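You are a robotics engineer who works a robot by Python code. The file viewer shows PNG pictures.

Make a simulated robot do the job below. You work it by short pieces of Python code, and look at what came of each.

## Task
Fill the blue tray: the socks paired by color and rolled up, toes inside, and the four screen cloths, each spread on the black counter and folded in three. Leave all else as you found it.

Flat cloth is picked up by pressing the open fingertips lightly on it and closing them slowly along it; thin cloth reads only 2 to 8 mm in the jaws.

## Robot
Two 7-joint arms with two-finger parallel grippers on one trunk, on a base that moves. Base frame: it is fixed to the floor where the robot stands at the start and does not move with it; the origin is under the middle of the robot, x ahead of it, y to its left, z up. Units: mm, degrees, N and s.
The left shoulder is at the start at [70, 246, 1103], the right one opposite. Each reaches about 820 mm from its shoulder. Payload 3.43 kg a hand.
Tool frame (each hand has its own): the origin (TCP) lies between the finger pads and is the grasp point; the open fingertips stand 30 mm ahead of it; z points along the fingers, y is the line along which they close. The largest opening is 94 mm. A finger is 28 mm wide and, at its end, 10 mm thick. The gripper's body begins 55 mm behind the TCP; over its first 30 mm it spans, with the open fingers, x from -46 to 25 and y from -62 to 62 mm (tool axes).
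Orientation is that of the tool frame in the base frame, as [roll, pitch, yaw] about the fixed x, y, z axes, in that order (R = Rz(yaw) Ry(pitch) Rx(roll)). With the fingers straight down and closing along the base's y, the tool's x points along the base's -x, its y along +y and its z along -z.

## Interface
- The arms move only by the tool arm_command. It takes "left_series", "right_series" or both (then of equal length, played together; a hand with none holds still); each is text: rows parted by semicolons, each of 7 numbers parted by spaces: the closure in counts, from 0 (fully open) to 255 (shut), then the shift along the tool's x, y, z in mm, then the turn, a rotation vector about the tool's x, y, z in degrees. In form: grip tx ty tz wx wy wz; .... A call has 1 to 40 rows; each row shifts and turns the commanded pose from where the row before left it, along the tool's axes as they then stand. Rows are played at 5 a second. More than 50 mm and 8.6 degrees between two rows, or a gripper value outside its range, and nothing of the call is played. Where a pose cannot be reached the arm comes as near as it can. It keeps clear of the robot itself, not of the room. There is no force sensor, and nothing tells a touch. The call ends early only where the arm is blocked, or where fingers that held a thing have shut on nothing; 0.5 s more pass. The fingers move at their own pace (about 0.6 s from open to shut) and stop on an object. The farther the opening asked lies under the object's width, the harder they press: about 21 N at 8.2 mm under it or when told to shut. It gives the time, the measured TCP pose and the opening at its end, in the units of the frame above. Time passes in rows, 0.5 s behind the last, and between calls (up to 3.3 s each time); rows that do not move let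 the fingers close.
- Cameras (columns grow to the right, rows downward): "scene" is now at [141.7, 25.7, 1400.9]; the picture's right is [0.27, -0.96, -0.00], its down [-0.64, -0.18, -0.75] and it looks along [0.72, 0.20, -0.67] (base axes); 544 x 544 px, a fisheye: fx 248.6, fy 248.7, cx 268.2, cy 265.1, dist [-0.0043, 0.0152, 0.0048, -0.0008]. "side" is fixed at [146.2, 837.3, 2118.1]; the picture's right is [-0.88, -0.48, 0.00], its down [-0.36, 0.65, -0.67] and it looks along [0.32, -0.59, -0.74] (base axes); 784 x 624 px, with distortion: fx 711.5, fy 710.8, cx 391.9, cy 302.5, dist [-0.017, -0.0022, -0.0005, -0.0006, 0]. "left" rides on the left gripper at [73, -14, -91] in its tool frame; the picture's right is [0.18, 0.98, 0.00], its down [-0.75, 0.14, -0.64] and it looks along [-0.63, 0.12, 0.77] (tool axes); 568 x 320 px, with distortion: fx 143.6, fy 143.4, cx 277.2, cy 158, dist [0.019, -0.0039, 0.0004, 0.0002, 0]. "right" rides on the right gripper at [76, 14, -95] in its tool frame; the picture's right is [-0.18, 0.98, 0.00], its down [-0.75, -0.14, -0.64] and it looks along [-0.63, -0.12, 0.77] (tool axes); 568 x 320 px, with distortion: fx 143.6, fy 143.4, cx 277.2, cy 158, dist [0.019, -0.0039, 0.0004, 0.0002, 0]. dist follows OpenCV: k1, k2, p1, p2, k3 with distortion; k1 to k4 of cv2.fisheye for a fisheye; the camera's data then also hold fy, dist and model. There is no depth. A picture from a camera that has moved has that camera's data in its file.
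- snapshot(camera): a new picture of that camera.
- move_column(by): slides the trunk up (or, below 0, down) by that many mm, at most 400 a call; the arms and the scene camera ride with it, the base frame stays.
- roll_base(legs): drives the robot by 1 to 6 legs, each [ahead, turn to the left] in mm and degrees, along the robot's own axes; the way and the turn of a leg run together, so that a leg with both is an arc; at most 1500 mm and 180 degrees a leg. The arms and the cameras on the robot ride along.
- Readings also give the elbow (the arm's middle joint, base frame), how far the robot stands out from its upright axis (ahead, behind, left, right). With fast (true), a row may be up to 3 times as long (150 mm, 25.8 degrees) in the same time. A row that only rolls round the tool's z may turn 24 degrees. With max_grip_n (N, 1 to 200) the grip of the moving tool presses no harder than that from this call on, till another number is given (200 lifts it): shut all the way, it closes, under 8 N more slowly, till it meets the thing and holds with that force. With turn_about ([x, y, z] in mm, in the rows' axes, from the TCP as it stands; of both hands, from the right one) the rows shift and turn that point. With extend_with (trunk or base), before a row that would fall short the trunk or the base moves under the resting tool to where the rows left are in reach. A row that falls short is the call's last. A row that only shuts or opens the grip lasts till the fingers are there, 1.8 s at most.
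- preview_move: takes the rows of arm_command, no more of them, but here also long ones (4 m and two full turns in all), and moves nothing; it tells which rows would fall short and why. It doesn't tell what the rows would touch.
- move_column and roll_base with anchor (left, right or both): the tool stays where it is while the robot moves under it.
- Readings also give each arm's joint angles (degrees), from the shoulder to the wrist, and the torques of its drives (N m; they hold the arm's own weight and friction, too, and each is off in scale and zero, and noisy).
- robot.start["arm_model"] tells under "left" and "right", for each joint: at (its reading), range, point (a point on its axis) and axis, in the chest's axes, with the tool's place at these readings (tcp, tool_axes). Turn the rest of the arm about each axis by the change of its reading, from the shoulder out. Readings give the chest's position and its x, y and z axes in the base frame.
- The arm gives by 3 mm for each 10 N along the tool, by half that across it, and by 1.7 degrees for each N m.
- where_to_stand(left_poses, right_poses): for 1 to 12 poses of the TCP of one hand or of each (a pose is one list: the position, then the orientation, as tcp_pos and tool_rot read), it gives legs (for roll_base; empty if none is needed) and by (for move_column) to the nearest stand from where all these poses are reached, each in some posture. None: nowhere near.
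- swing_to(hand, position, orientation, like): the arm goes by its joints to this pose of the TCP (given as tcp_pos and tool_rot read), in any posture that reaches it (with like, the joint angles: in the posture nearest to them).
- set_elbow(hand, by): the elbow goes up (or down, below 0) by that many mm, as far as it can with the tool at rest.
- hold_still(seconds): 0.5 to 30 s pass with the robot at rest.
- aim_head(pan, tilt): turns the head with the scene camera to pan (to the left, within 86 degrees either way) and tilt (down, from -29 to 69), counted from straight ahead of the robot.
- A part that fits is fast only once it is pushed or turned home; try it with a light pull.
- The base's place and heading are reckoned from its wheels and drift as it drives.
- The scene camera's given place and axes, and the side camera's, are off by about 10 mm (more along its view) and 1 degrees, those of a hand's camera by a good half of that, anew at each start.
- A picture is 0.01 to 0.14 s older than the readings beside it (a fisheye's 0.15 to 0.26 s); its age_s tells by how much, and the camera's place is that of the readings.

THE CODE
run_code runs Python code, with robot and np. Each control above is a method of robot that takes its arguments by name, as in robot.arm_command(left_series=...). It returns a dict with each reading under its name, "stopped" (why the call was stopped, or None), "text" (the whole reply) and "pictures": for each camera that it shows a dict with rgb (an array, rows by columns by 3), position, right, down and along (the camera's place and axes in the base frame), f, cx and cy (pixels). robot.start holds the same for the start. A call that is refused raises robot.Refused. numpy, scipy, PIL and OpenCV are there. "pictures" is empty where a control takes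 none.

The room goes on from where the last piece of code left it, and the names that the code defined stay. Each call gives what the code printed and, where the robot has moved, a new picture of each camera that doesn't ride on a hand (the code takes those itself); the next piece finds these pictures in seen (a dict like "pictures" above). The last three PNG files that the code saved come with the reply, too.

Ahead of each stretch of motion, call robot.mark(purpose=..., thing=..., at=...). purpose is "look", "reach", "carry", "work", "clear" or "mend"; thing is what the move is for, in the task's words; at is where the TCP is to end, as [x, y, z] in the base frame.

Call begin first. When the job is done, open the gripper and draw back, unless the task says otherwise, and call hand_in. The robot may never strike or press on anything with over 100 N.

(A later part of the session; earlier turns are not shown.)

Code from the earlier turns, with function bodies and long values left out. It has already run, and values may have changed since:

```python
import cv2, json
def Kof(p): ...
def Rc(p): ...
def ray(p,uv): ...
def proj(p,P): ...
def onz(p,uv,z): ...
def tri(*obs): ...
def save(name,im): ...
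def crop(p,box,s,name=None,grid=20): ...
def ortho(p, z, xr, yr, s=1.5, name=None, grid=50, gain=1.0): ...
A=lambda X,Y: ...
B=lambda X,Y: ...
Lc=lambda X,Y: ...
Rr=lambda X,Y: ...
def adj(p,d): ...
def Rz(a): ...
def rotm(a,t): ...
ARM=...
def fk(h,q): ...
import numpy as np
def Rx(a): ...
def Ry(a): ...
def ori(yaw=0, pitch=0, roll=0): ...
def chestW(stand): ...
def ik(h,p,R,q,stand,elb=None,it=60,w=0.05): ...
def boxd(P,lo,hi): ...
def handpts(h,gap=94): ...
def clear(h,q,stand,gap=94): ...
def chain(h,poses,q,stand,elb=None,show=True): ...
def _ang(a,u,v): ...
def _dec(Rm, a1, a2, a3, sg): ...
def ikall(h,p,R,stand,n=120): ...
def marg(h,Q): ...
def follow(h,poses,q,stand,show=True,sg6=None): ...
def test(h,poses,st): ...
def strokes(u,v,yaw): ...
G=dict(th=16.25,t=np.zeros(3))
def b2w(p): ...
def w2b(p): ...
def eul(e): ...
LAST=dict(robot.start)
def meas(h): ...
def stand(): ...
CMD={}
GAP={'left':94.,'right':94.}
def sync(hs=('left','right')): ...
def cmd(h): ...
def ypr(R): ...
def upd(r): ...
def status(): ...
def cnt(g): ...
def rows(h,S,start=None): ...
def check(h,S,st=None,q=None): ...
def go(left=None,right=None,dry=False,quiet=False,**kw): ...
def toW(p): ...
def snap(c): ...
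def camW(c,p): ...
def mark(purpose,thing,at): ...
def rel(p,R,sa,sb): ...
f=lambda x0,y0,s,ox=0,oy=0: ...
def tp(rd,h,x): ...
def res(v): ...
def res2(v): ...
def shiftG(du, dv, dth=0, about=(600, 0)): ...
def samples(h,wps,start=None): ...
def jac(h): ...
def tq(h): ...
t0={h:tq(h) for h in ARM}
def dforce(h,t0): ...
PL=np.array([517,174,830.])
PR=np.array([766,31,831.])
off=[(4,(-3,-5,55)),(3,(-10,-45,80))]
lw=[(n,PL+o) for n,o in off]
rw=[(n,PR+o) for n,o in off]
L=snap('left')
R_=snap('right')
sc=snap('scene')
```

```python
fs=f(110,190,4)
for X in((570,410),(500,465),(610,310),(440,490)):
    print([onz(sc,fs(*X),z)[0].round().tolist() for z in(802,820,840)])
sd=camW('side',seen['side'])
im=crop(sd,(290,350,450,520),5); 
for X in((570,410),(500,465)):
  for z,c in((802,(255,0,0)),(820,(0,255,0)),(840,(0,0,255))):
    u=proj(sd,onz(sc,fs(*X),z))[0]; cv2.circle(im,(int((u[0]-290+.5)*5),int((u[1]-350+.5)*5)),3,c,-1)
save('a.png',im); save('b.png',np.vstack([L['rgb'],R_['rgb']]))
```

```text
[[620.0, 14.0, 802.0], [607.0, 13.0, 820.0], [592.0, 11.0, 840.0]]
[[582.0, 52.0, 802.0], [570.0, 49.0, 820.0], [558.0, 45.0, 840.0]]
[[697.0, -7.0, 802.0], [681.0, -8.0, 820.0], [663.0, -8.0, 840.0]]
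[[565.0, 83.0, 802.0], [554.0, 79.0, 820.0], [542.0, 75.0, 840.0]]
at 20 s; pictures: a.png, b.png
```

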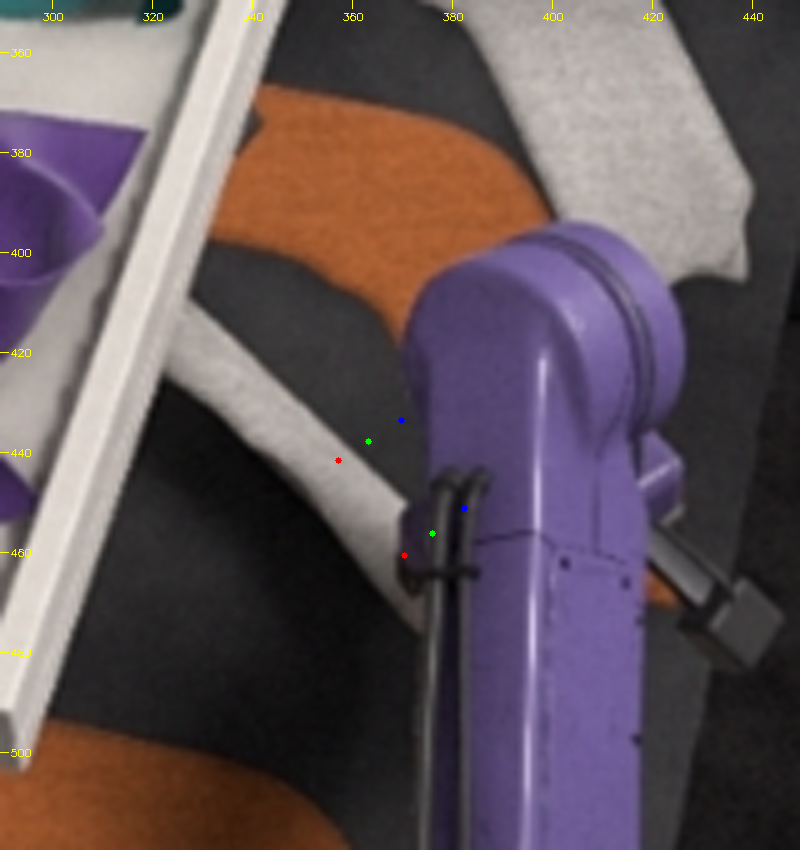

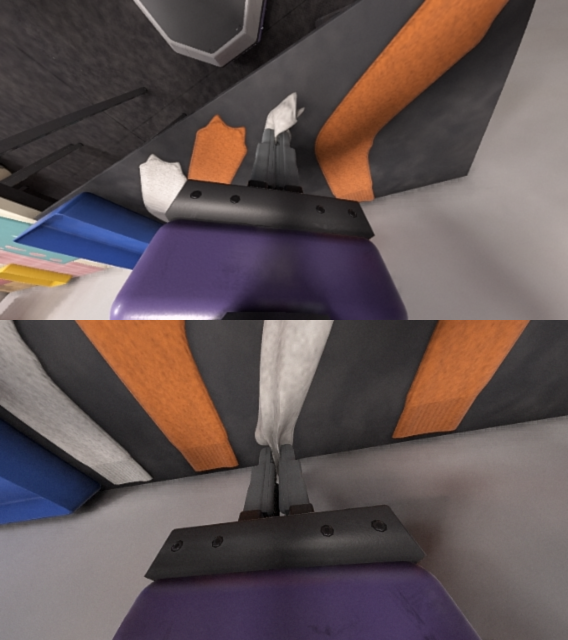

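```python
lw=[(4,PL+(-20,-130,130),ori(-40)),(4,PL+(-30,-270,130),ori(-40)),(4,PL+(-42,-395,95),ori(-40)),(3,PL+(-22,-362,62)),(3,PL+(-4,-335,25)),(2,PL+(1,-326,8))]
rw=[(4,PR+(-18,-140,84)),(4,PR+(-28,-280,84)),(4,PR+(-42,-400,84)),(3,PR+(-22,-366,60)),(3,PR+(-4,-335,25)),(2,PR+(1,-326,8))]
r=go(lw,rw,dry=True)
_=follow('left',[(p,R) for p,R,g in samples('left',lw)[5:16]],np.array(LAST['left_joint angles']),stand())
```

```text
left max step [42.1  0. ]
left rows 20 bad [] clear (('shelf', 59), 2) margin 2.0 maxdq 339.0 qend [ 116.   -4.   76.   90.   90.   90. -158.] elb [ 482.  174. 1100.]
right max step [39.5  0. ]
right rows 20 bad [] clear (('trayL', 10), 14) margin 26.0 maxdq 5.0 qend [113.  39.  62.  74. -44. -93.  57.] elb [ 445. -431. 1061.]
every row is in reach
left [492. -23. 960.] [ 118.   23.   94.  111.   81.  115. -168.] m 4.0 ('shelf', 64, array([ 467.,  310., 1112.])) elbz 1090.0 1191.0
left [490. -61. 960.] [ 121.   16.   91.  105.   85.  111. -166.] m 6.0 ('shelf', 66, array([ 468.,  274., 1127.])) elbz 1074.0 1208.0
left [487. -96. 960.] [ 122.    9.   90.   99.   87.  109. -164.] m 8.0 ('shelf', 69, array([ 468.,  239., 1135.])) elbz 1064.0 1216.0
left [ 484. -134.  956.] [ 124.    1.   89.   92.   89.  107. -163.] m 9.0 ('shelf', 73, array([ 463.,  201., 1140.])) elbz 995.0 1213.0
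left [ 480. -175.  947.] [ 123.   -7.   89.   85.   89.  107. -163.] m 9.0 ('shelf', 79, array([ 460.,  160., 1133.])) elbz 989.0 1205.0
left [ 476. -208.  936.] [ 123.  -14.   87.   78.   90.  105. -163.] m 9.0 ('shelf', 86, array([ 453.,  127., 1127.])) elbz 1053.0 1188.0
left [ 475. -221.  925.] [ 120.  -17.   88.   75.   86.  106. -163.] m 6.0 ('shelf', 92, array([ 455.,  114., 1113.])) elbz 1040.0 1179.0
left [ 479. -215.  915.] [ 117.  -15.   89.   77.   83.  107. -162.] m 8.0 ('shelf', 94, array([ 464.,  121., 1103.])) elbz 1035.0 1183.0
left [ 487. -201.  904.] [ 116.  -12.   88.   80.   83.  105. -161.] m 11.0 ('shelf', 93, array([ 470.,  134., 1100.])) elbz 951.0 1189.0
left [ 495. -188.  892.] [ 115.  -10.   86.   83.   84.  102. -161.] m 11.0 ('shelf', 94, array([ 475.,  147., 1099.])) elbz 935.0 1190.0
left [ 502. -178.  879.] [ 115.   -8.   84.   85.   85.  100. -160.] m 12.0 ('shelf', 96, array([ 478.,  156., 1098.])) elbz 930.0 1186.0
at 20 s; pictures: scene, side
```

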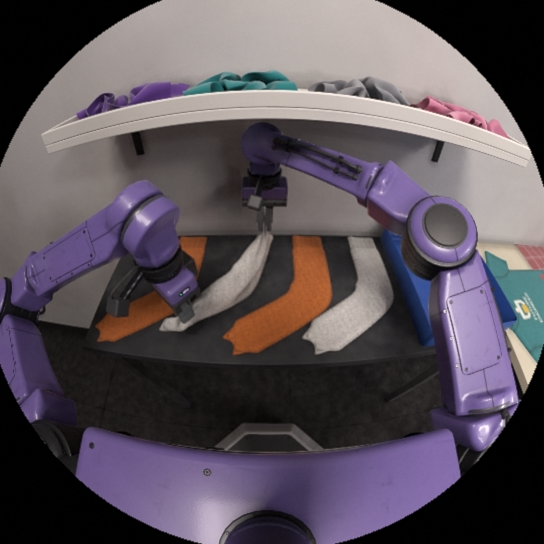

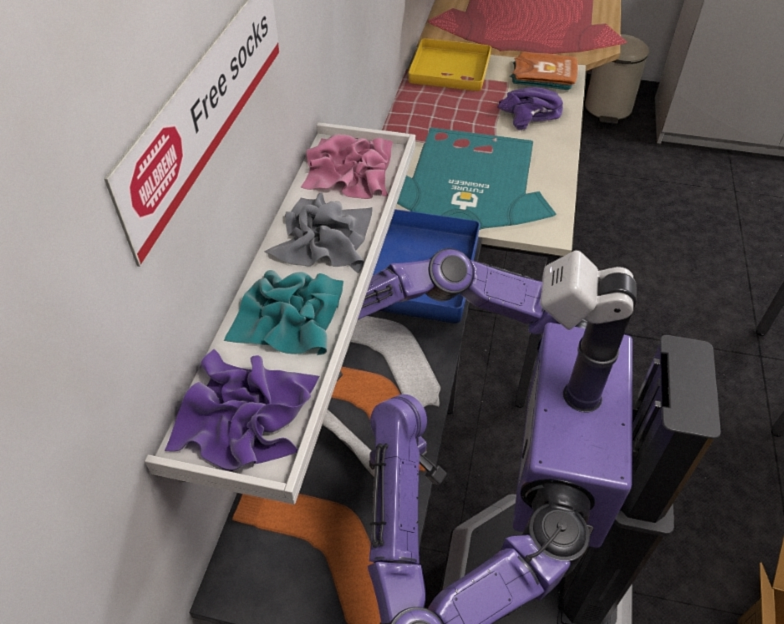

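```python
lw=[(4,PL+(-20,-130,130),ori(-32)),(4,PL+(-30,-270,130),ori(-30)),(4,PL+(-44,-395,98),ori(-30)),(3,PL+(-24,-364,62),ori(-34)),(3,PL+(-4,-335,25),ori(-39)),(2,PL+(1,-326,8),ori(-40))]
rw=[(4,PR+(-18,-140,84)),(4,PR+(-28,-280,84)),(4,PR+(-40,-388,84)),(3,PR+(-22,-358,62)),(3,PR+(-4,-333,25)),(2,PR+(1,-326,8))]
for h,w in(('left',lw),('right',rw)): check(h,samples(h,w))
go(lw,rw)
L=snap('left'); R_=snap('right'); sc=snap('scene')
save('a.png',np.hstack([crop(L,(130,40,380,220),3),crop(R_,(160,0,410,180),3)]))
ortho(sc,802,(420,860),(-420,150),2,'b.png',gain=1.2);
```

```text
left rows 20 bad [] clear (('shelf', 59), 2) margin 4.0 maxdq 335.0 qend [ 112.   -3.   80.   90.   84.   94. -158.] elb [ 490.  178. 1081.]
right rows 20 bad [] clear (('trayL', 17), 13) margin 26.0 maxdq 5.0 qend [113.  39.  62.  74. -44. -93.  57.] elb [ 445. -431. 1061.]
t 22.3 stand [ 1.502e+02 -2.040e+01 -3.000e-01  9.797e+02]
left [493.3 -10.4 960.3] ypr [-31.7  -0.   -0.1] gap 3.8 dcmd [-24.7 141.6 122.3] q [ 89.  17. 120. 112.  27. 163. 173.] ('shelf', 63, array([506., 284., 988.]))
right [ 741.8 -177.9  916. ] ypr [-0.   5.   0.1] gap 7.8 dcmd [-25.2 117.1  77. ] q [ 119.   28.   67.   76.  -35. -103.   74.] ('shelf', 17, array([ 458., -381., 1100.]))
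at 22 s; pictures: scene, side, a.png, b.png
```

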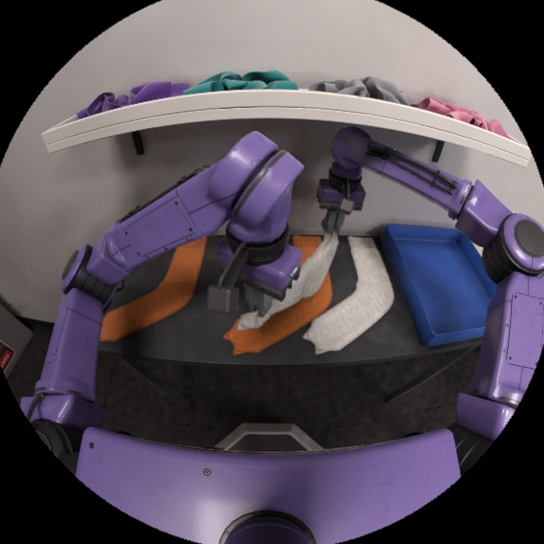

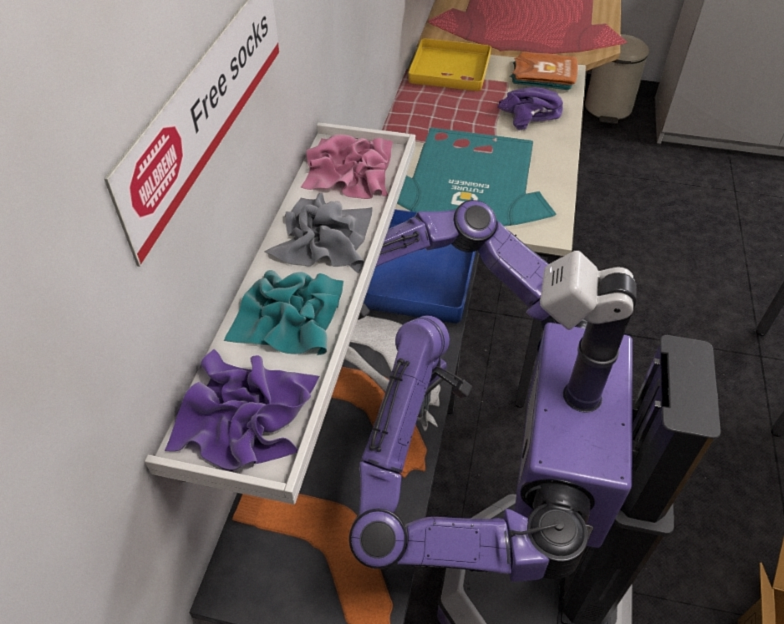

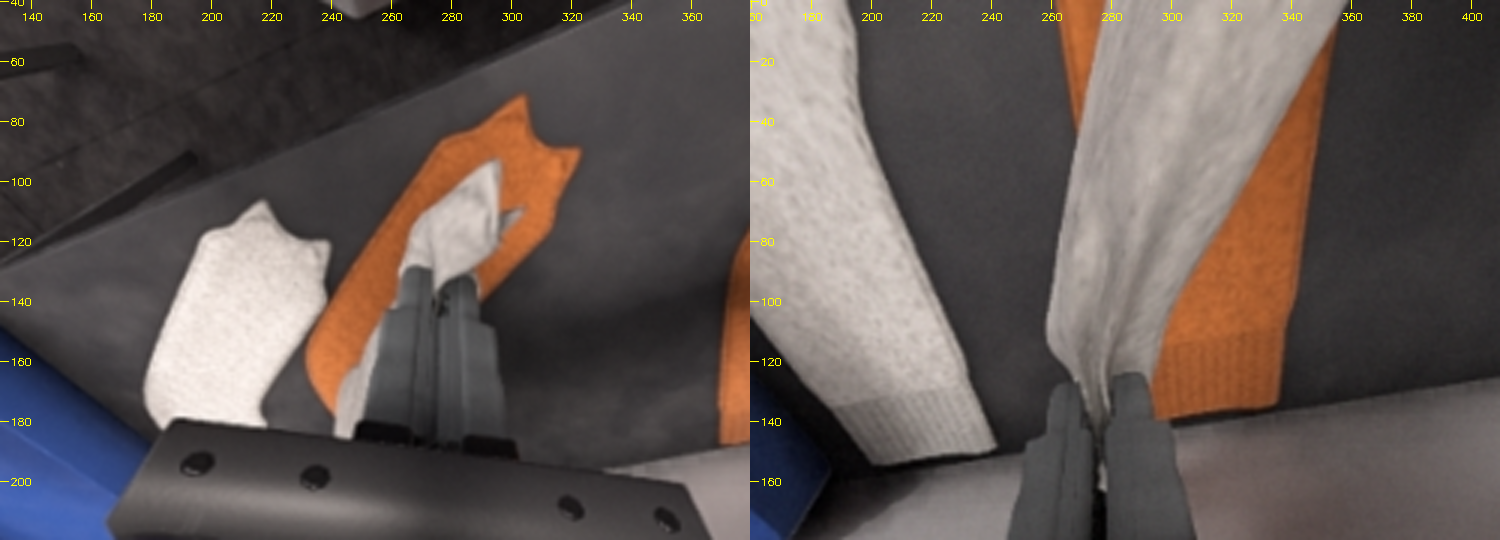

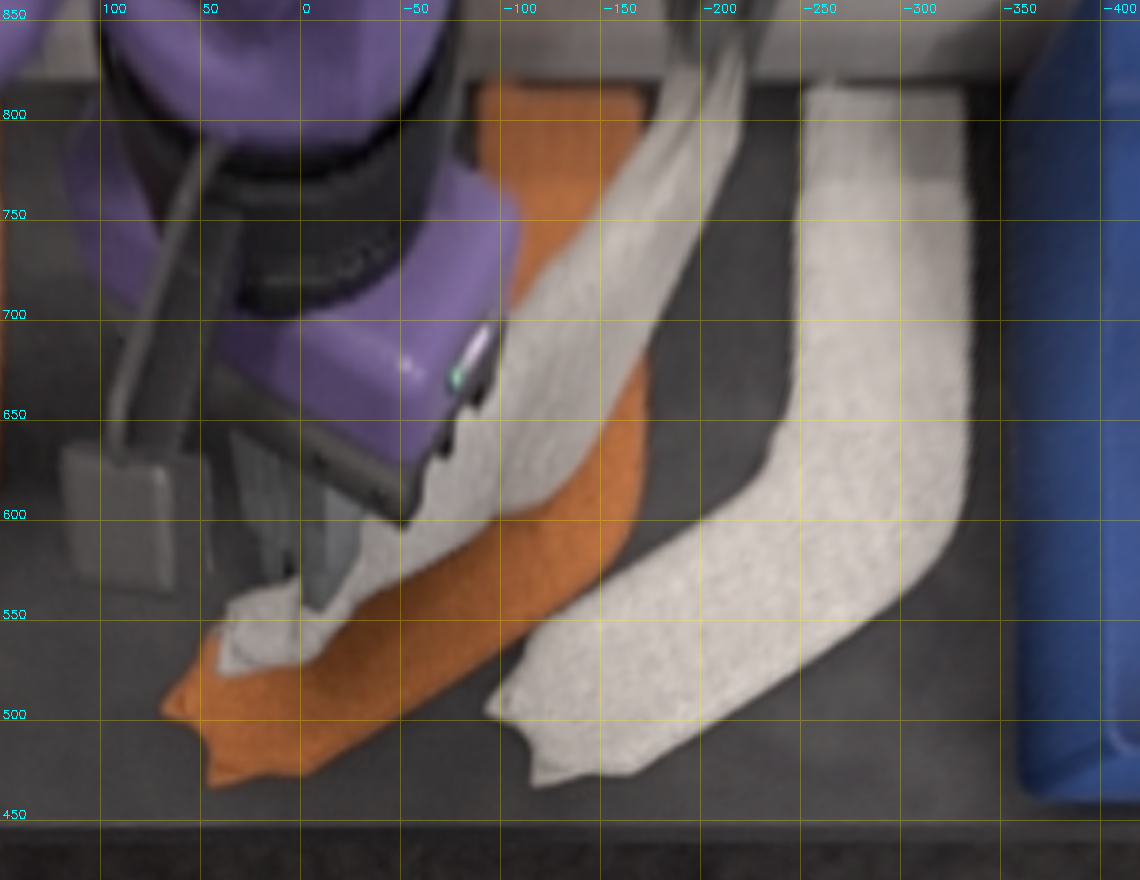

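```python
print(LAST['text'][:900])
sync()
st=stand()
for o in[(-24,-184,130),(-30,-270,120),(-44,-385,95),(-24,-364,62),(-4,-335,25),(1,-326,4)]:
    s=''
    for y in(0,-10,-20,-30,-40):
        Q,E=ikall('left',PL+o,ori(y),st,360); k=(Q[:,5]>0)&(Q[:,6]>0)
        if k.any(): m=marg('left',Q[k]); s+=' y%d m%d e%d |'%(y,m.max(),E[k][m.argmax(),2])
        else: s+=' y%d none |'%y
    print(o,s)
```

```text
time: 22.3
left_tcp_pos: [479.3, 127.3, 960.3]
left_tool_rot: [-179.9, 0.0, 164.6]
left_finger_gap: 3.8
left_joint angles: [88.7, 16.9, 120.3, 112.4, 27.4, 163.3, 172.9]
left_joint torques: [13.3, 1.52, 8.21, -0.9, 0.26, 0.26, -0.09]
left_elbow: [410.0, 413.0, 988.0]
left hand out of reach, approached as far as the arm can: row 6 (row 6: joint 6, 7 at its end (1 is at the shoulder); short by 13.0 mm and 1.0 degrees)
right_tcp_pos: [764.8, 36.1, 916.0]
right_tool_rot: [179.9, 5.0, -163.8]
right_finger_gap: 7.8
right_joint angles: [119.0, 28.2, 67.1, 75.8, -34.8, -102.6, 74.0]
right_joint torques: [16.7, -0.75, 8.69, -4.16, -0.05, -0.17, 0.08]
right_elbow: [549.0, -239.0, 1099.0]
left joints allow a turn about the tool's z of: [360.0, 0.0]
right joints allow a turn about the tool's z of: [150.0, -280.0]
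trunk travel left (down, up): [-560.0, 280.0]
robot x, y, heading: [153.2, 20.3, 16.1]

(-24, -184, 130)  y0 none | y-10 none | y-20 none | y-30 none | y-40 m3 e994 |
(-30, -270, 120)  y0 none | y-10 none | y-20 none | y-30 none | y-40 m2 e985 |
(-44, -385, 95)  y0 none | y-10 none | y-20 none | y-30 none | y-40 m1 e974 |
(-24, -364, 62)  y0 none | y-10 none | y-20 none | y-30 m1 e934 | y-40 m5 e939 |
(-4, -335, 25)  y0 none | y-10 none | y-20 none | y-30 m2 e901 | y-40 m7 e907 |
(1, -326, 4)  y0 none | y-10 none | y-20 none | y-30 m3 e883 | y-40 m7 e888 |
at 22 s; pictures: none, as the robot has not moved
```

```python
for o in[(-24,-184,130),(-30,-270,120),(-44,-385,95),(-24,-364,62),(-4,-335,25),(1,-326,4)]:
    s=''
    for y in(-40,-45,-50,-58,-70):
        Q,E=ikall('left',PL+o,ori(y),st,360); k=(Q[:,5]>0)&(Q[:,6]>0)
        if k.any(): m=marg('left',Q[k]); s+=' y%d m%d e%d |'%(y,m.max(),E[k][m.argmax(),2])
        else: s+=' y%d none |'%y
    print(o,s)
def follow(h,poses,q,stand,show=True,sg6=None,jump=None):
    out=[]
    for p,R in poses:
        Q,E=ikall(h,p,R,stand,180)
        if len(Q):
            k=(np.sign(Q[:,5])==(sg6 or np.sign(q[5])))&(marg(h,Q)>.5)
            if jump: k&=np.abs(Q-q).max(1)<jump
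            Q=Q[k];E=E[k]
        if not len(Q):
            if show: print(h,np.round(p),'NONE')
            out.append(None); continue
        i=(((Q-q)**2).sum(1)+5*np.maximum(0,12-marg(h,Q))**2).argmin(); q=Q[i]; c=clear(h,q,stand,50)
        if show: print(h,np.round(p),q.round(),'m',marg(h,q).round(),c,'elbz',E[:,2].min().round(),E[:,2].max().round())
        out.append((q,c))
    return out
def check(h,S,st=None,q=None,show=True):
    st=st or stand(); q=np.array(LAST[h+'_joint angles']) if q is None else q
    o=follow(h,[(s[0],s[1]) for s in S],q,st,False,jump=45)
    bad=[i for i,x in enumerate(o) if x is None]; ok=[(i,x) for i,x in enumerate(o) if x]
    if not ok: print(h,'unreachable'); return None
    cl=[(clear(h,x[0],st,max(S[i][2],5))[:2],i) for i,x in ok]; c=min(cl,key=lambda a:a[0][1])
    qq=np.array([q]+[x[0] for i,x in ok]); m=np.minimum(qq[1:]-ARM[h]['rng'][:,0],ARM[h]['rng'][:,1]-qq[1:]).min(0)
    if show: print(h,'rows',len(S),'bad',bad,'clear',c,'margin',m.min().round(),'J%d'%(m.argmin()+1),'maxdq',np.abs(np.diff(qq,axis=0)).max().round(),'qend',qq[-1].round(),'elb',ok[-1][1][1][2])
    return None if bad else qq[-1]
class Short(Exception): pass
def go(left=None,right=None,dry=False,quiet=False,force=False,**kw):
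    SS={h:(samples(h,w) if not isinstance(w,dict) else w['S']) for h,w in(('left',left),('right',right)) if w}
    n=max(len(s) for s in SS.values())
    for h in SS: SS[h]=SS[h]+[SS[h][-1]]*(n-len(SS[h]))
    a={}; good=True
    for h,S in SS.items():
        a[h+'_series'],mx=rows(h,S)
        if dry or mx[0]>50 or mx[1]>8.6: print(h,'max step',mx)
        if check(h,S,show=dry) is None:
            good=False
            if not dry: check(h,S)
    if dry: return good
    if not good and not force: raise Short('model says out of reach')
    r=upd(robot.arm_command(**a,**kw))
    for h,S in SS.items():
        GAP[h]=S[-1][2]; CMD[h]=(w2b(S[-1][0]),Rz(G['th'])@S[-1][1])
    ex=[l for l in r['text'].split('\n') if l and not l.startswith(('time','left_','right_','left joints allow','right joints allow','trunk travel','robot x','stands out','chest','head pan'))]
    if ex: print('MSG',ex)
    if r.get('stopped') or 'out of reach' in r['text']:
        sync(tuple(SS)); status(); raise Short('call ended early')
    if not quiet: status()
    return r
```

```text
(-24, -184, 130)  y-40 m3 e994 | y-45 m6 e998 | y-50 m9 e1001 | y-58 m13 e1009 | y-70 m21 e1028 |
(-30, -270, 120)  y-40 m2 e985 | y-45 m5 e988 | y-50 m7 e992 | y-58 m12 e1002 | y-70 m19 e1016 |
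(-44, -385, 95)  y-40 m1 e974 | y-45 m2 e982 | y-50 m3 e990 | y-58 m4 e1010 | y-70 m7 e1057 |
(-24, -364, 62)  y-40 m5 e939 | y-45 m6 e945 | y-50 m7 e953 | y-58 m9 e971 | y-70 m11 e1011 |
(-4, -335, 25)  y-40 m7 e907 | y-45 m9 e913 | y-50 m12 e916 | y-58 m14 e928 | y-70 m16 e960 |
(1, -326, 4)  y-40 m7 e888 | y-45 m10 e894 | y-50 m12 e897 | y-58 m16 e909 | y-70 m18 e938 |
at 22 s; pictures: none, as the robot has not moved
```

```python
lw=[(3,PL+(-30,-270,118),ori(-50)),(4,PL+(-40,-388,92),ori(-52)),(3,PL+(-24,-362,60),ori(-48)),(3,PL+(-4,-335,25),ori(-44)),(2,PL+(1,-326,8),ori(-42))]
rw=[(3,PR+(-28,-280,84)),(4,PR+(-40,-388,84)),(3,PR+(-22,-358,62)),(3,PR+(-4,-333,25)),(2,PR+(1,-326,8))]
go(lw,rw,dry=True)
go(lw,rw)
L=snap('left'); R_=snap('right'); sc=snap('scene')
save('a.png',np.hstack([crop(L,(130,40,380,220),3),crop(R_,(160,0,410,180),3)]))
ortho(sc,802,(420,860),(-420,150),2,'b.png',gain=1.2);
```

```text
left max step [39.4  6.1]
left rows 15 bad [0] clear (('top', 38), 14) margin 3.0 J2 maxdq 10.0 qend [ 71.  -8. 113.  90.   5. 153. 164.] elb [492. 156. 898.]
right max step [35.8  0. ]
right rows 15 bad [] clear (('trayL', 17), 8) margin 47.0 J1 maxdq 4.0 qend [112.  40.  63.  74. -44. -94.  58.] elb [ 445. -432. 1058.]
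left rows 15 bad [0] clear (('top', 38), 14) margin 3.0 J2 maxdq 10.0 qend [ 71.  -8. 113.  90.   5. 153. 164.] elb [492. 156. 898.]
Traceback (most recent call last):
  File "code28", line 5, in <module>
    go(lw,rw)
    ~~^^^^^^^
  File "code27", line 46, in go
    if not good and not force: raise Short('model says out of reach')
                               ^^^^^^^^^^^^^^^^^^^^^^^^^^^^^^^^^^^^^^
Short: model says out of reach
at 22 s; pictures: none, as the robot has not moved
```

```python
lw=[(2,PL+(-26,-215,122),ori(-48)),(3,PL+(-33,-310,110),ori(-52)),(3,PL+(-40,-388,92),ori(-52)),(3,PL+(-24,-362,60),ori(-48)),(3,PL+(-4,-335,25),ori(-44)),(2,PL+(1,-326,8),ori(-42))]
rw=[(2,PR+(-26,-230,84)),(3,PR+(-31,-315,84)),(3,PR+(-40,-388,84)),(3,PR+(-22,-358,62)),(3,PR+(-4,-333,25)),(2,PR+(1,-326,8))]
go(lw,rw)
L=snap('left'); R_=snap('right'); sc=snap('scene')
save('a.png',np.hstack([crop(L,(130,40,380,220),3),crop(R_,(160,0,410,180),3)]))
ortho(sc,802,(420,860),(-420,150),2,'b.png',gain=1.2);
```

```text
t 26.1 stand [ 1.500e+02 -2.070e+01 -3.000e-01  9.808e+02]
left [ 518.  -151.7  838.2] ypr [-42.   -0.1   0.2] gap 3.8 dcmd [0.  0.3 0.2] q [ 75.  -6. 110.  90.  18. 144. 173.] ('top', 58, array([499., 164., 918.]))
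right [ 767.4 -295.4  838.7] ypr [0.1 5.2 0. ] gap 7.8 dcmd [ 0.4 -0.4 -0.3] q [110.  40.  66.  74. -46. -95.  58.] ('wall', 21, array([ 445., -434., 1053.]))
at 26 s; pictures: scene, side, a.png, b.png
```

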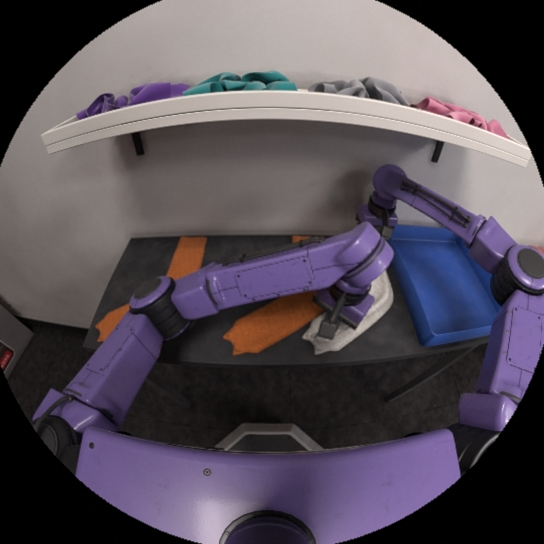

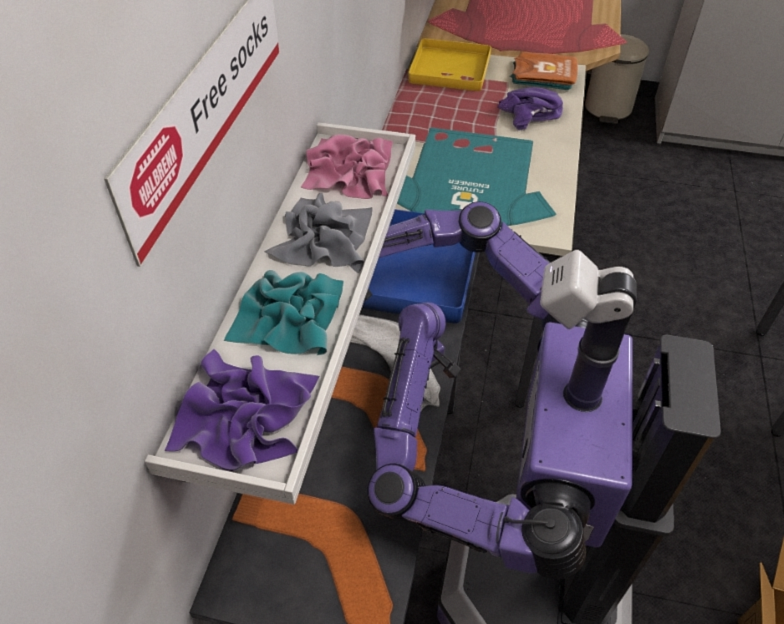

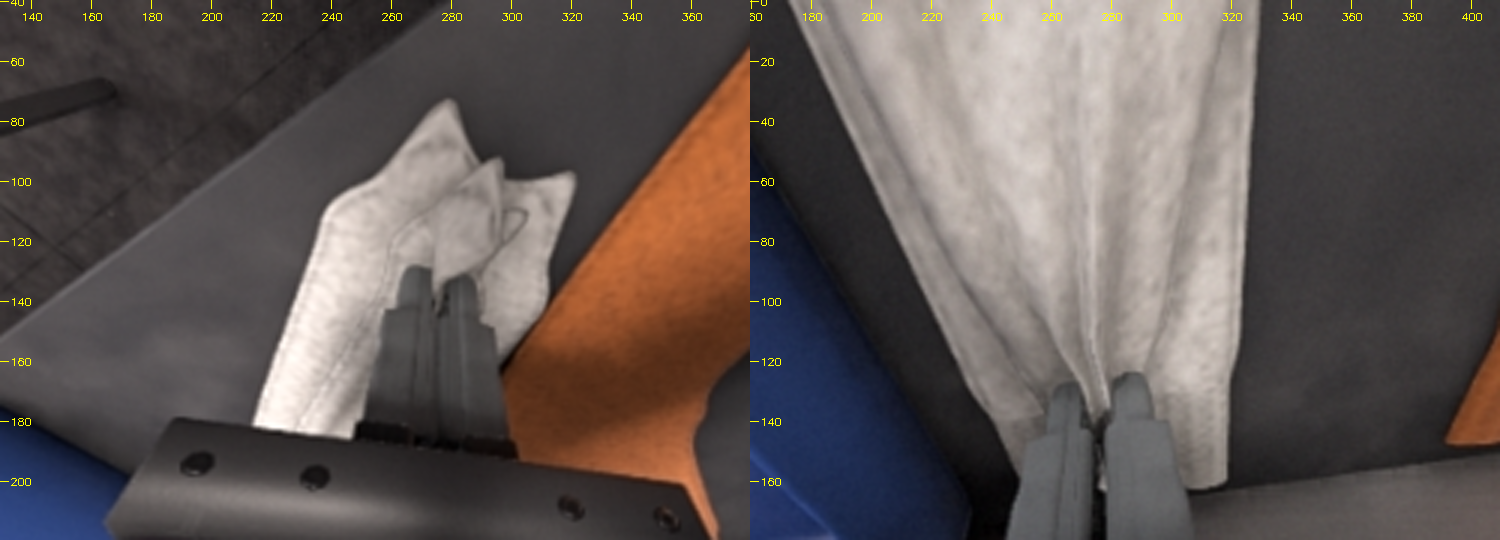

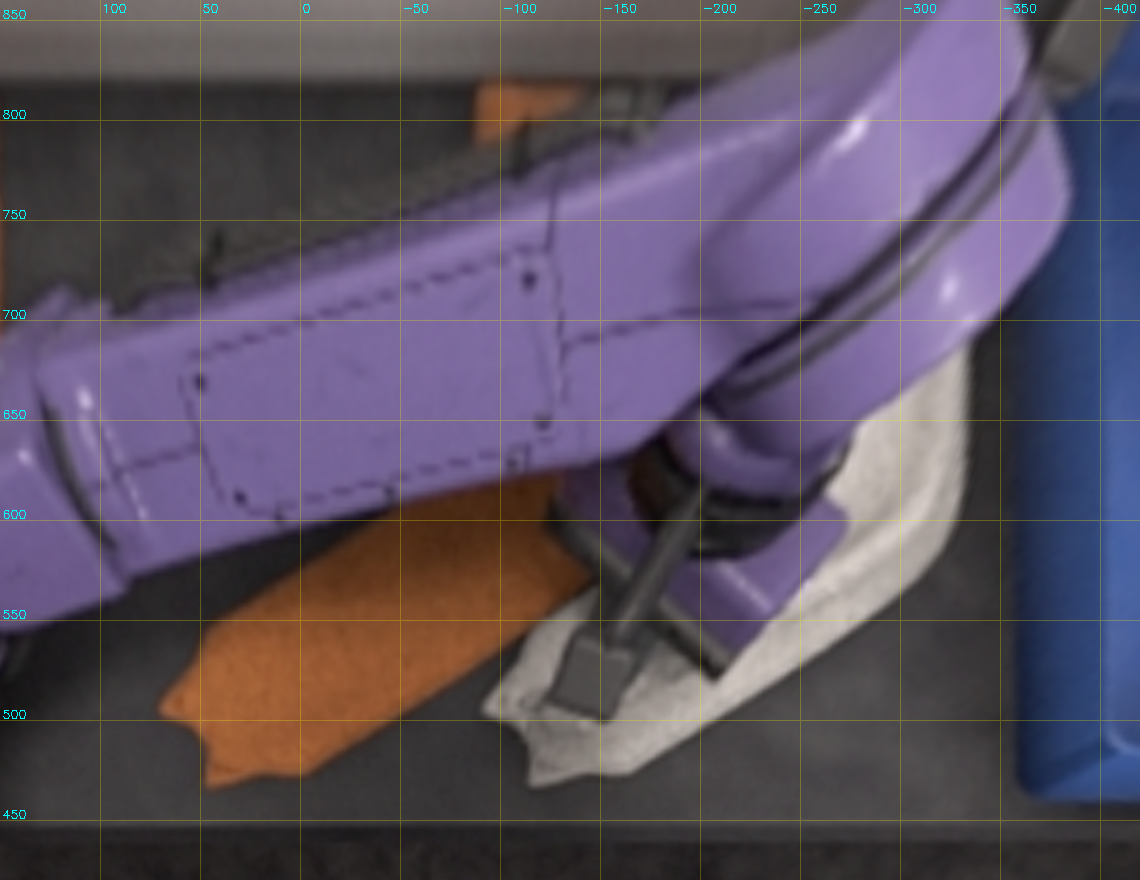

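```python
mark('clear','white sock',(517,-152,890))
lw=[(2,(516.5,-152.5,833.2),ori(-42),0),(5,(516.5,-152.5,832.6),ori(-42),52),(1,(516.5,-152.5,833.5)),(3,(512,-140,875),ori(-48)),(4,(500,-10,900),ori(-52))]
rw=[(2,(766,-295,834.6),None,0),(5,(766,-295,834.0),None,52),(1,(766,-295,835)),(3,(755,-285,875)),(4,(720,-160,895))]
go(lw,rw)
sc=snap('scene'); ortho(sc,802,(420,860),(-420,150),2,'b.png',gain=1.1);
```

```text
t 30.4 stand [ 1.502e+02 -2.070e+01 -3.000e-01  9.797e+02]
left [500.6 -10.7 900.4] ypr [-52.   -0.    0.1] gap 52.4 dcmd [ 0.6 -0.7  0.4] q [ 81.  19. 116. 116.  29. 153. 160.] ('shelf', 84, array([503., 294., 950.]))
right [ 720.6 -160.5  894.6] ypr [-0.   5.4  0.1] gap 52.4 dcmd [ 0.6 -0.5 -0.4] q [119.  30.  67.  83. -38. -98.  78.] ('shelf', 39, array([ 456., -388., 1098.]))
at 30 s; pictures: scene, side, b.png
```

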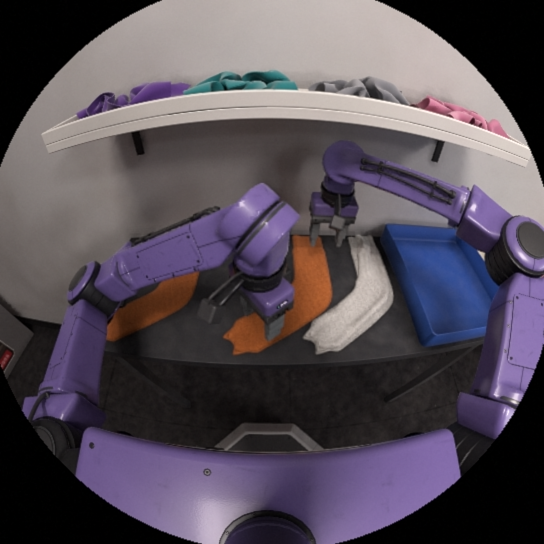

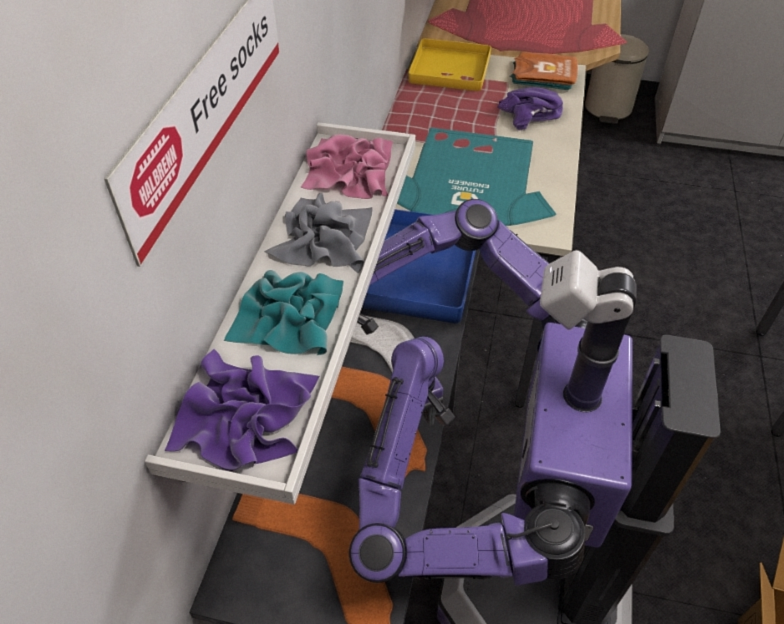

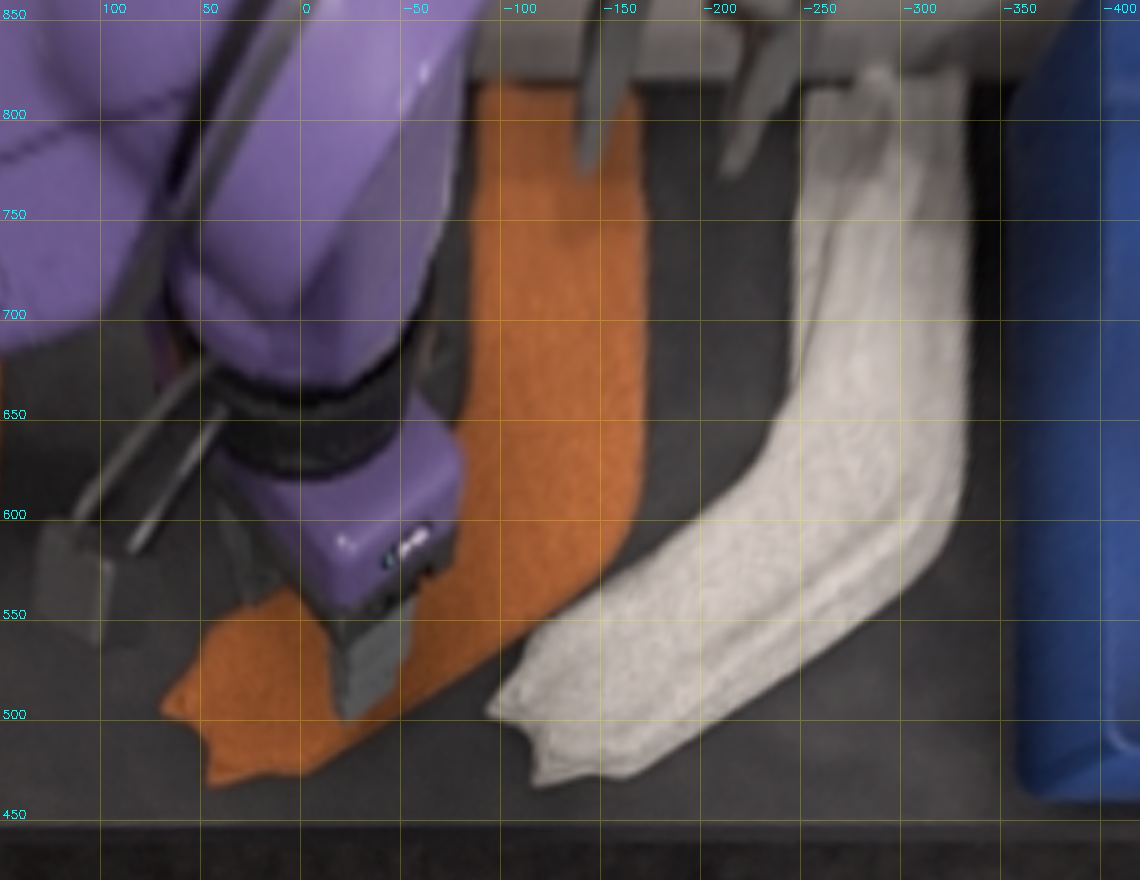

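```python
L=snap('left'); R_=snap('right')
save('a.png',np.hstack([crop(L,(120,60,300,220),4),crop(R_,(80,20,300,180),4)]))
```

```text
at 30 s; pictures: a.png
```

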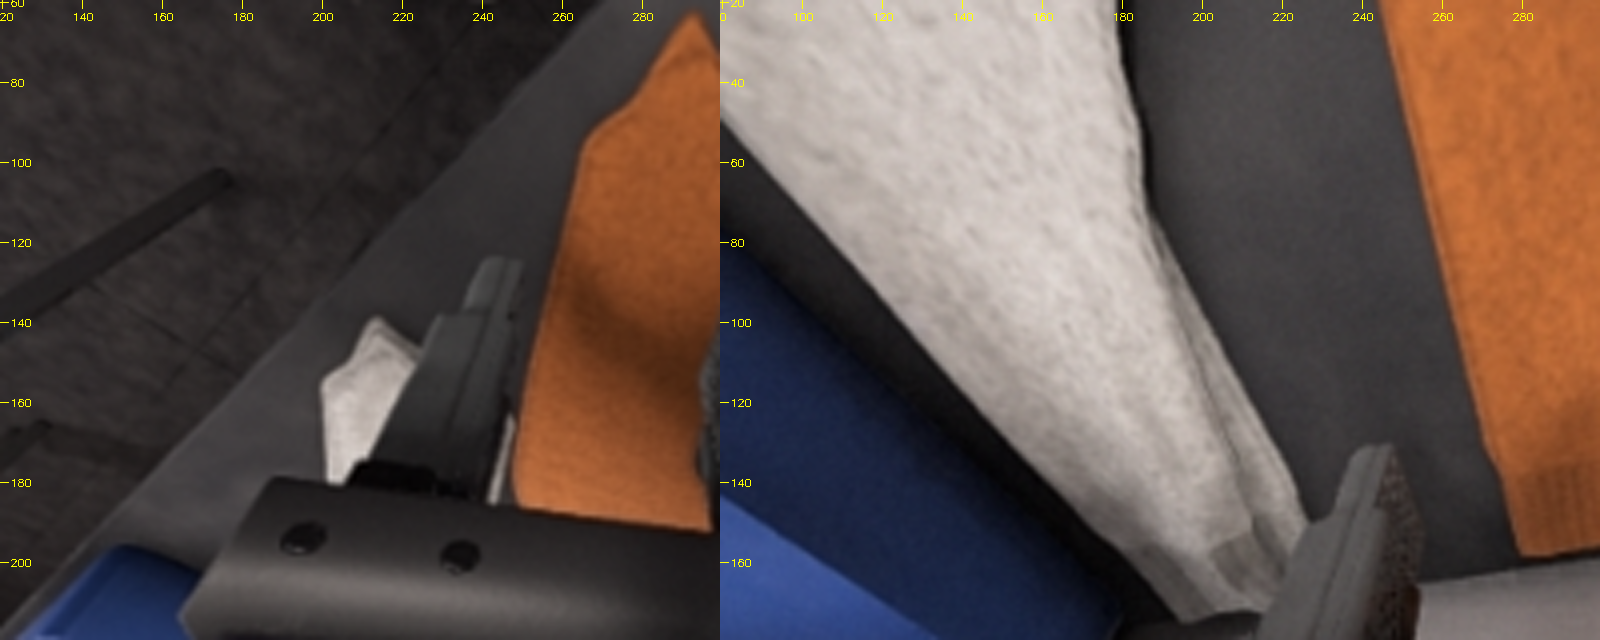

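```python
def sim(h,wps,st,q=None,start=None):
    s0=rel(*cmd(h),stand(),st) if start is None else start
    S=samples(h,wps,s0); print('   step',rows(h,S,s0)[1],end=' '); return check(h,S,st,q)
PL=np.array([512,344,830.]); PR=np.array([763,195,831.])
for hd in(20,23):
    s=stand(); st=(s[0],s[1],hd,s[3]); print(st)
    sim('left',[(6,PL+(-10,-50,50),ori(-52)),(3,PL,ori(-55)),(4,PL+(-3,-5,60)),(4,PL+(-20,-130,100)),(4,PL+(-30,-270,105)),(4,PL+(-44,-395,92)),(3,PL+(-24,-362,60)),(3,PL+(-4,-335,25)),(2,PL+(1,-326,4))],st)
    sim('right',[(6,PR+(-10,-30,45),ori(5,5)),(3,PR,ori(0,5)),(4,PR+(-3,-5,55)),(4,PR+(-18,-140,80)),(4,PR+(-28,-280,80)),(4,PR+(-44,-395,80)),(3,PR+(-24,-362,58)),(3,PR+(-4,-335,25)),(2,PR+(1,-326,4))],st)
```

```text
(np.float64(150.18395865043314), np.float64(-20.71280646007671), 20, np.float64(979.7))
   step [41.7  3.4] left rows 33 bad [] clear (('top', 72), 32) margin 12.0 J6 maxdq 9.0 qend [ 77.   3. 107. 102.  26. 139. 147.] elb [404. 319. 922.]
   step [44.1  2.5] right rows 33 bad [] clear (('shelf', 23), 16) margin 15.0 J2 maxdq 14.0 qend [ 115.   58.   66.   97.  -51. -100.   87.] elb [ 534. -390. 1042.]
(np.float64(150.18395865043314), np.float64(-20.71280646007671), 23, np.float64(979.7))
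   step [41.7  3.9] left rows 33 bad [] clear (('shelf', 74), 15) margin 10.0 J2 maxdq 8.0 qend [ 78.  -1. 106.  99.  28. 138. 146.] elb [392. 316. 927.]
   step [44.1  3. ] right rows 33 bad [] clear (('shelf', 23), 16) margin 23.0 J2 maxdq 12.0 qend [126.  61.  53. 100. -50. -96.  85.] elb [ 535. -388. 1059.]
at 30 s; pictures: none, as the robot has not moved
```

```python
mark('reach','orange sock',PL)
r=upd(robot.roll_base(legs=[[0,20.5]])); sync(); status()
go([(6,PL+(-8,-40,50),ori(-52),42),(3,PL+(0,0,14),ori(-56),38)],[(6,PR+(-12,-25,45),ori(3,5),42),(3,PR+(0,0,14),ori(0,5),38)])
L=snap('left'); R_=snap('right'); sc=snap('scene')
save('a.png',np.hstack([ortho(L,801,(440,640),(220,460),3,gain=1.1,grid=20),ortho(R_,801,(640,840),(60,330),3,gain=1.1,grid=20)]))
ortho(sc,801,(420,860),(-720,450),1.3,'b.png',gain=1.4);
```

```text
t 32.1 stand [149.8 -20.6  20.3 979.7]
left [473.5 112.4 900.1] ypr [-31.3   0.    0. ] gap 52.4 dcmd [0. 0. 0.] q [ 81.  19. 116. 116.  29. 153. 160.] ('shelf', 107, array([368., 399., 949.]))
right [732.4  49.5 894.2] ypr [20.7  5.4  0.1] gap 52.4 dcmd [0. 0. 0.] q [119.  30.  66.  84. -38. -98.  78.] ('shelf', 34, array([ 565., -257., 1098.]))
t 34.4 stand [149.8 -20.   20.3 979.9]
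left [512.3 344.9 843.8] ypr [-56.2  -0.   -0.3] gap 39.4 dcmd [ 0.3  0.9 -0.2] q [ 77.  54. 114. 112.  39. 133. 110.] ('top', 99, array([231., 507., 950.]))
right [762.5 195.4 845.2] ypr [-0.1  4.9 -0.2] gap 39.4 dcmd [-0.5  0.4  0.2] q [ 104.   -8.   63.   32.  -30. -102.   88.] ('wall', 25, array([ 538.,  -68., 1035.]))
at 34 s; pictures: scene, side, a.png, b.png
```

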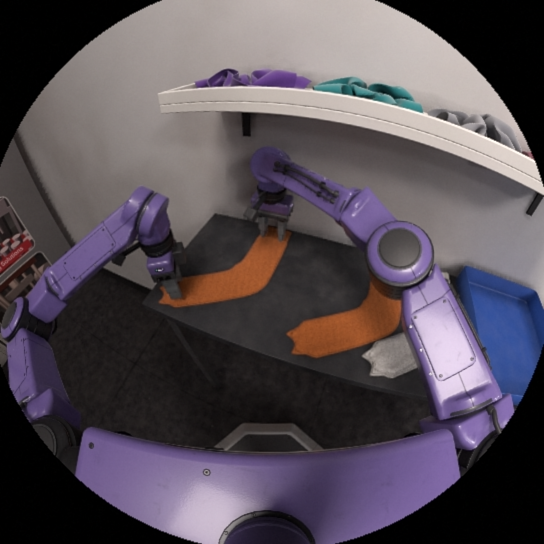

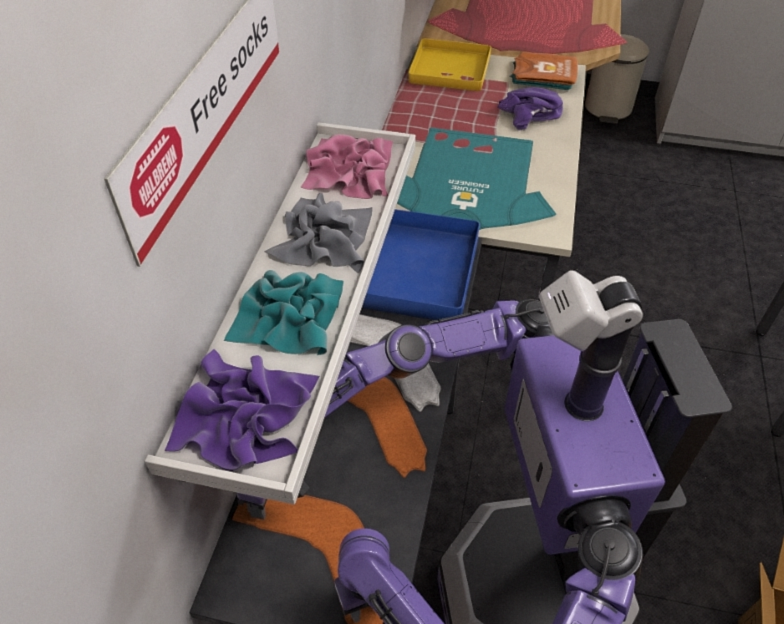

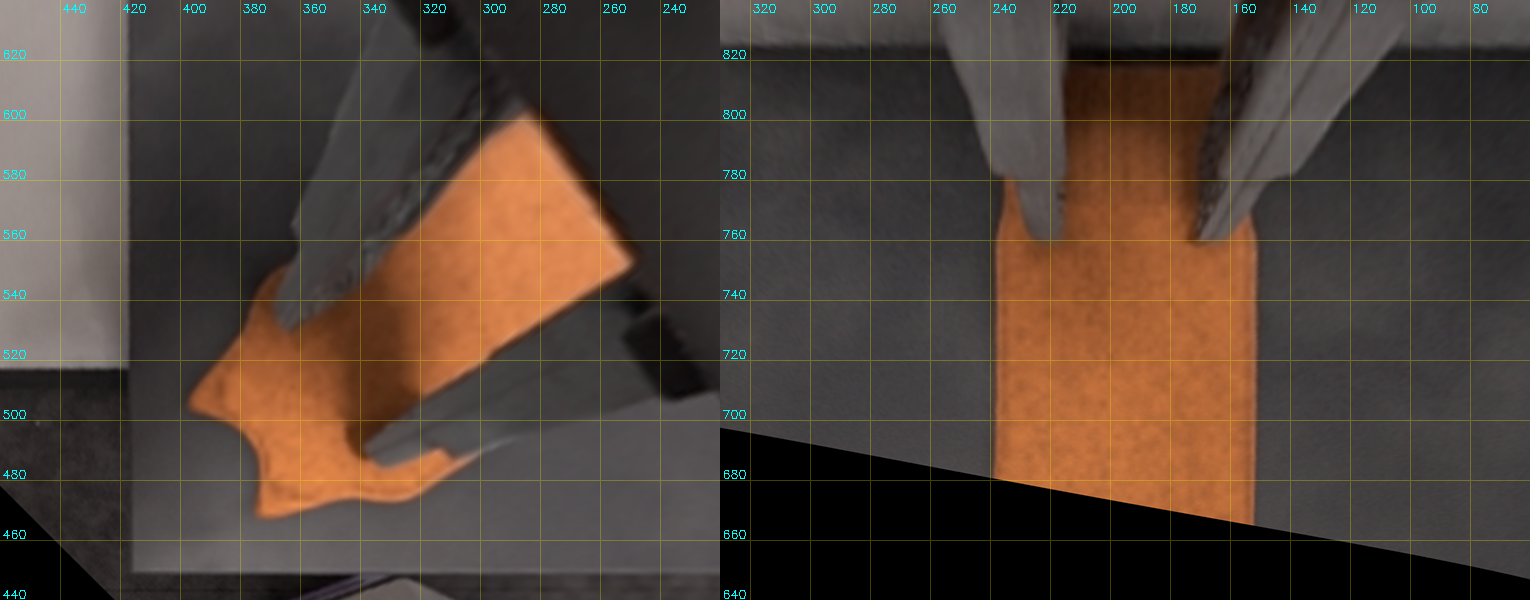

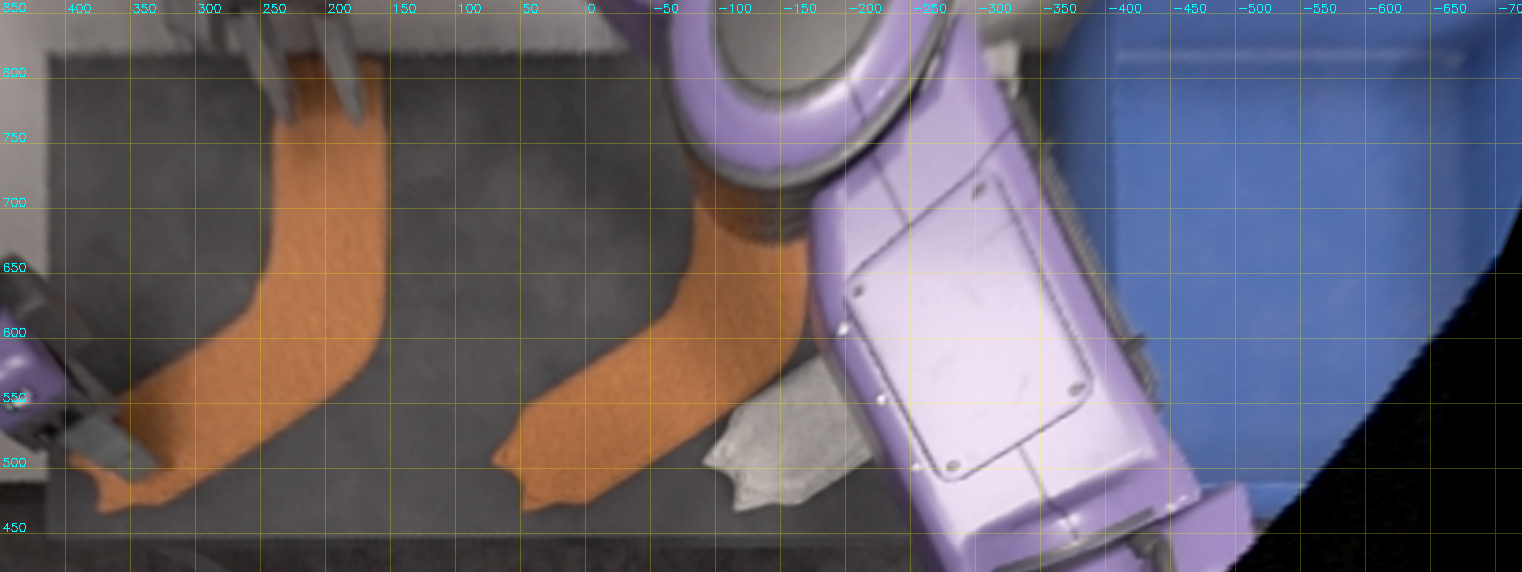

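```python
go([(3,PL+(0,-.5,0.0),None,38),(1,PL+(0,-.5,-.2)),(7,PL+(0,-.5,.2),None,0),(2,PL+(0,-.5,.4))],[(3,PR+(0,0,.7),None,38),(1,PR+(0,0,.5)),(7,PR+(0,0,.9),None,0),(2,PR+(0,0,1.1))])
pickL,pickR=meas('left')[0],meas('right')[0]
L=snap('left'); R_=snap('right')
save('a.png',np.hstack([crop(L,(180,40,380,200),3),crop(R_,(180,40,380,200),3)]))
```

```text
t 42.8 stand [149.3 -20.3  20.3 979.9]
left [511.6 343.1 831.8] ypr [-56.    0.3   0.2] gap 3.8 dcmd [-0.4 -0.4  1.4] q [ 75.  55. 114. 112.  39. 130. 112.] ('top', 86, array([228., 506., 943.]))
right [762.5 194.2 833.8] ypr [-0.1  5.2  0.1] gap 5.7 dcmd [-0.5 -0.8  1.7] q [104.  -7.  62.  34. -31. -99.  88.] ('wall', 26, array([ 540.,  -72., 1034.]))
at 43 s; pictures: scene, side, a.png
```

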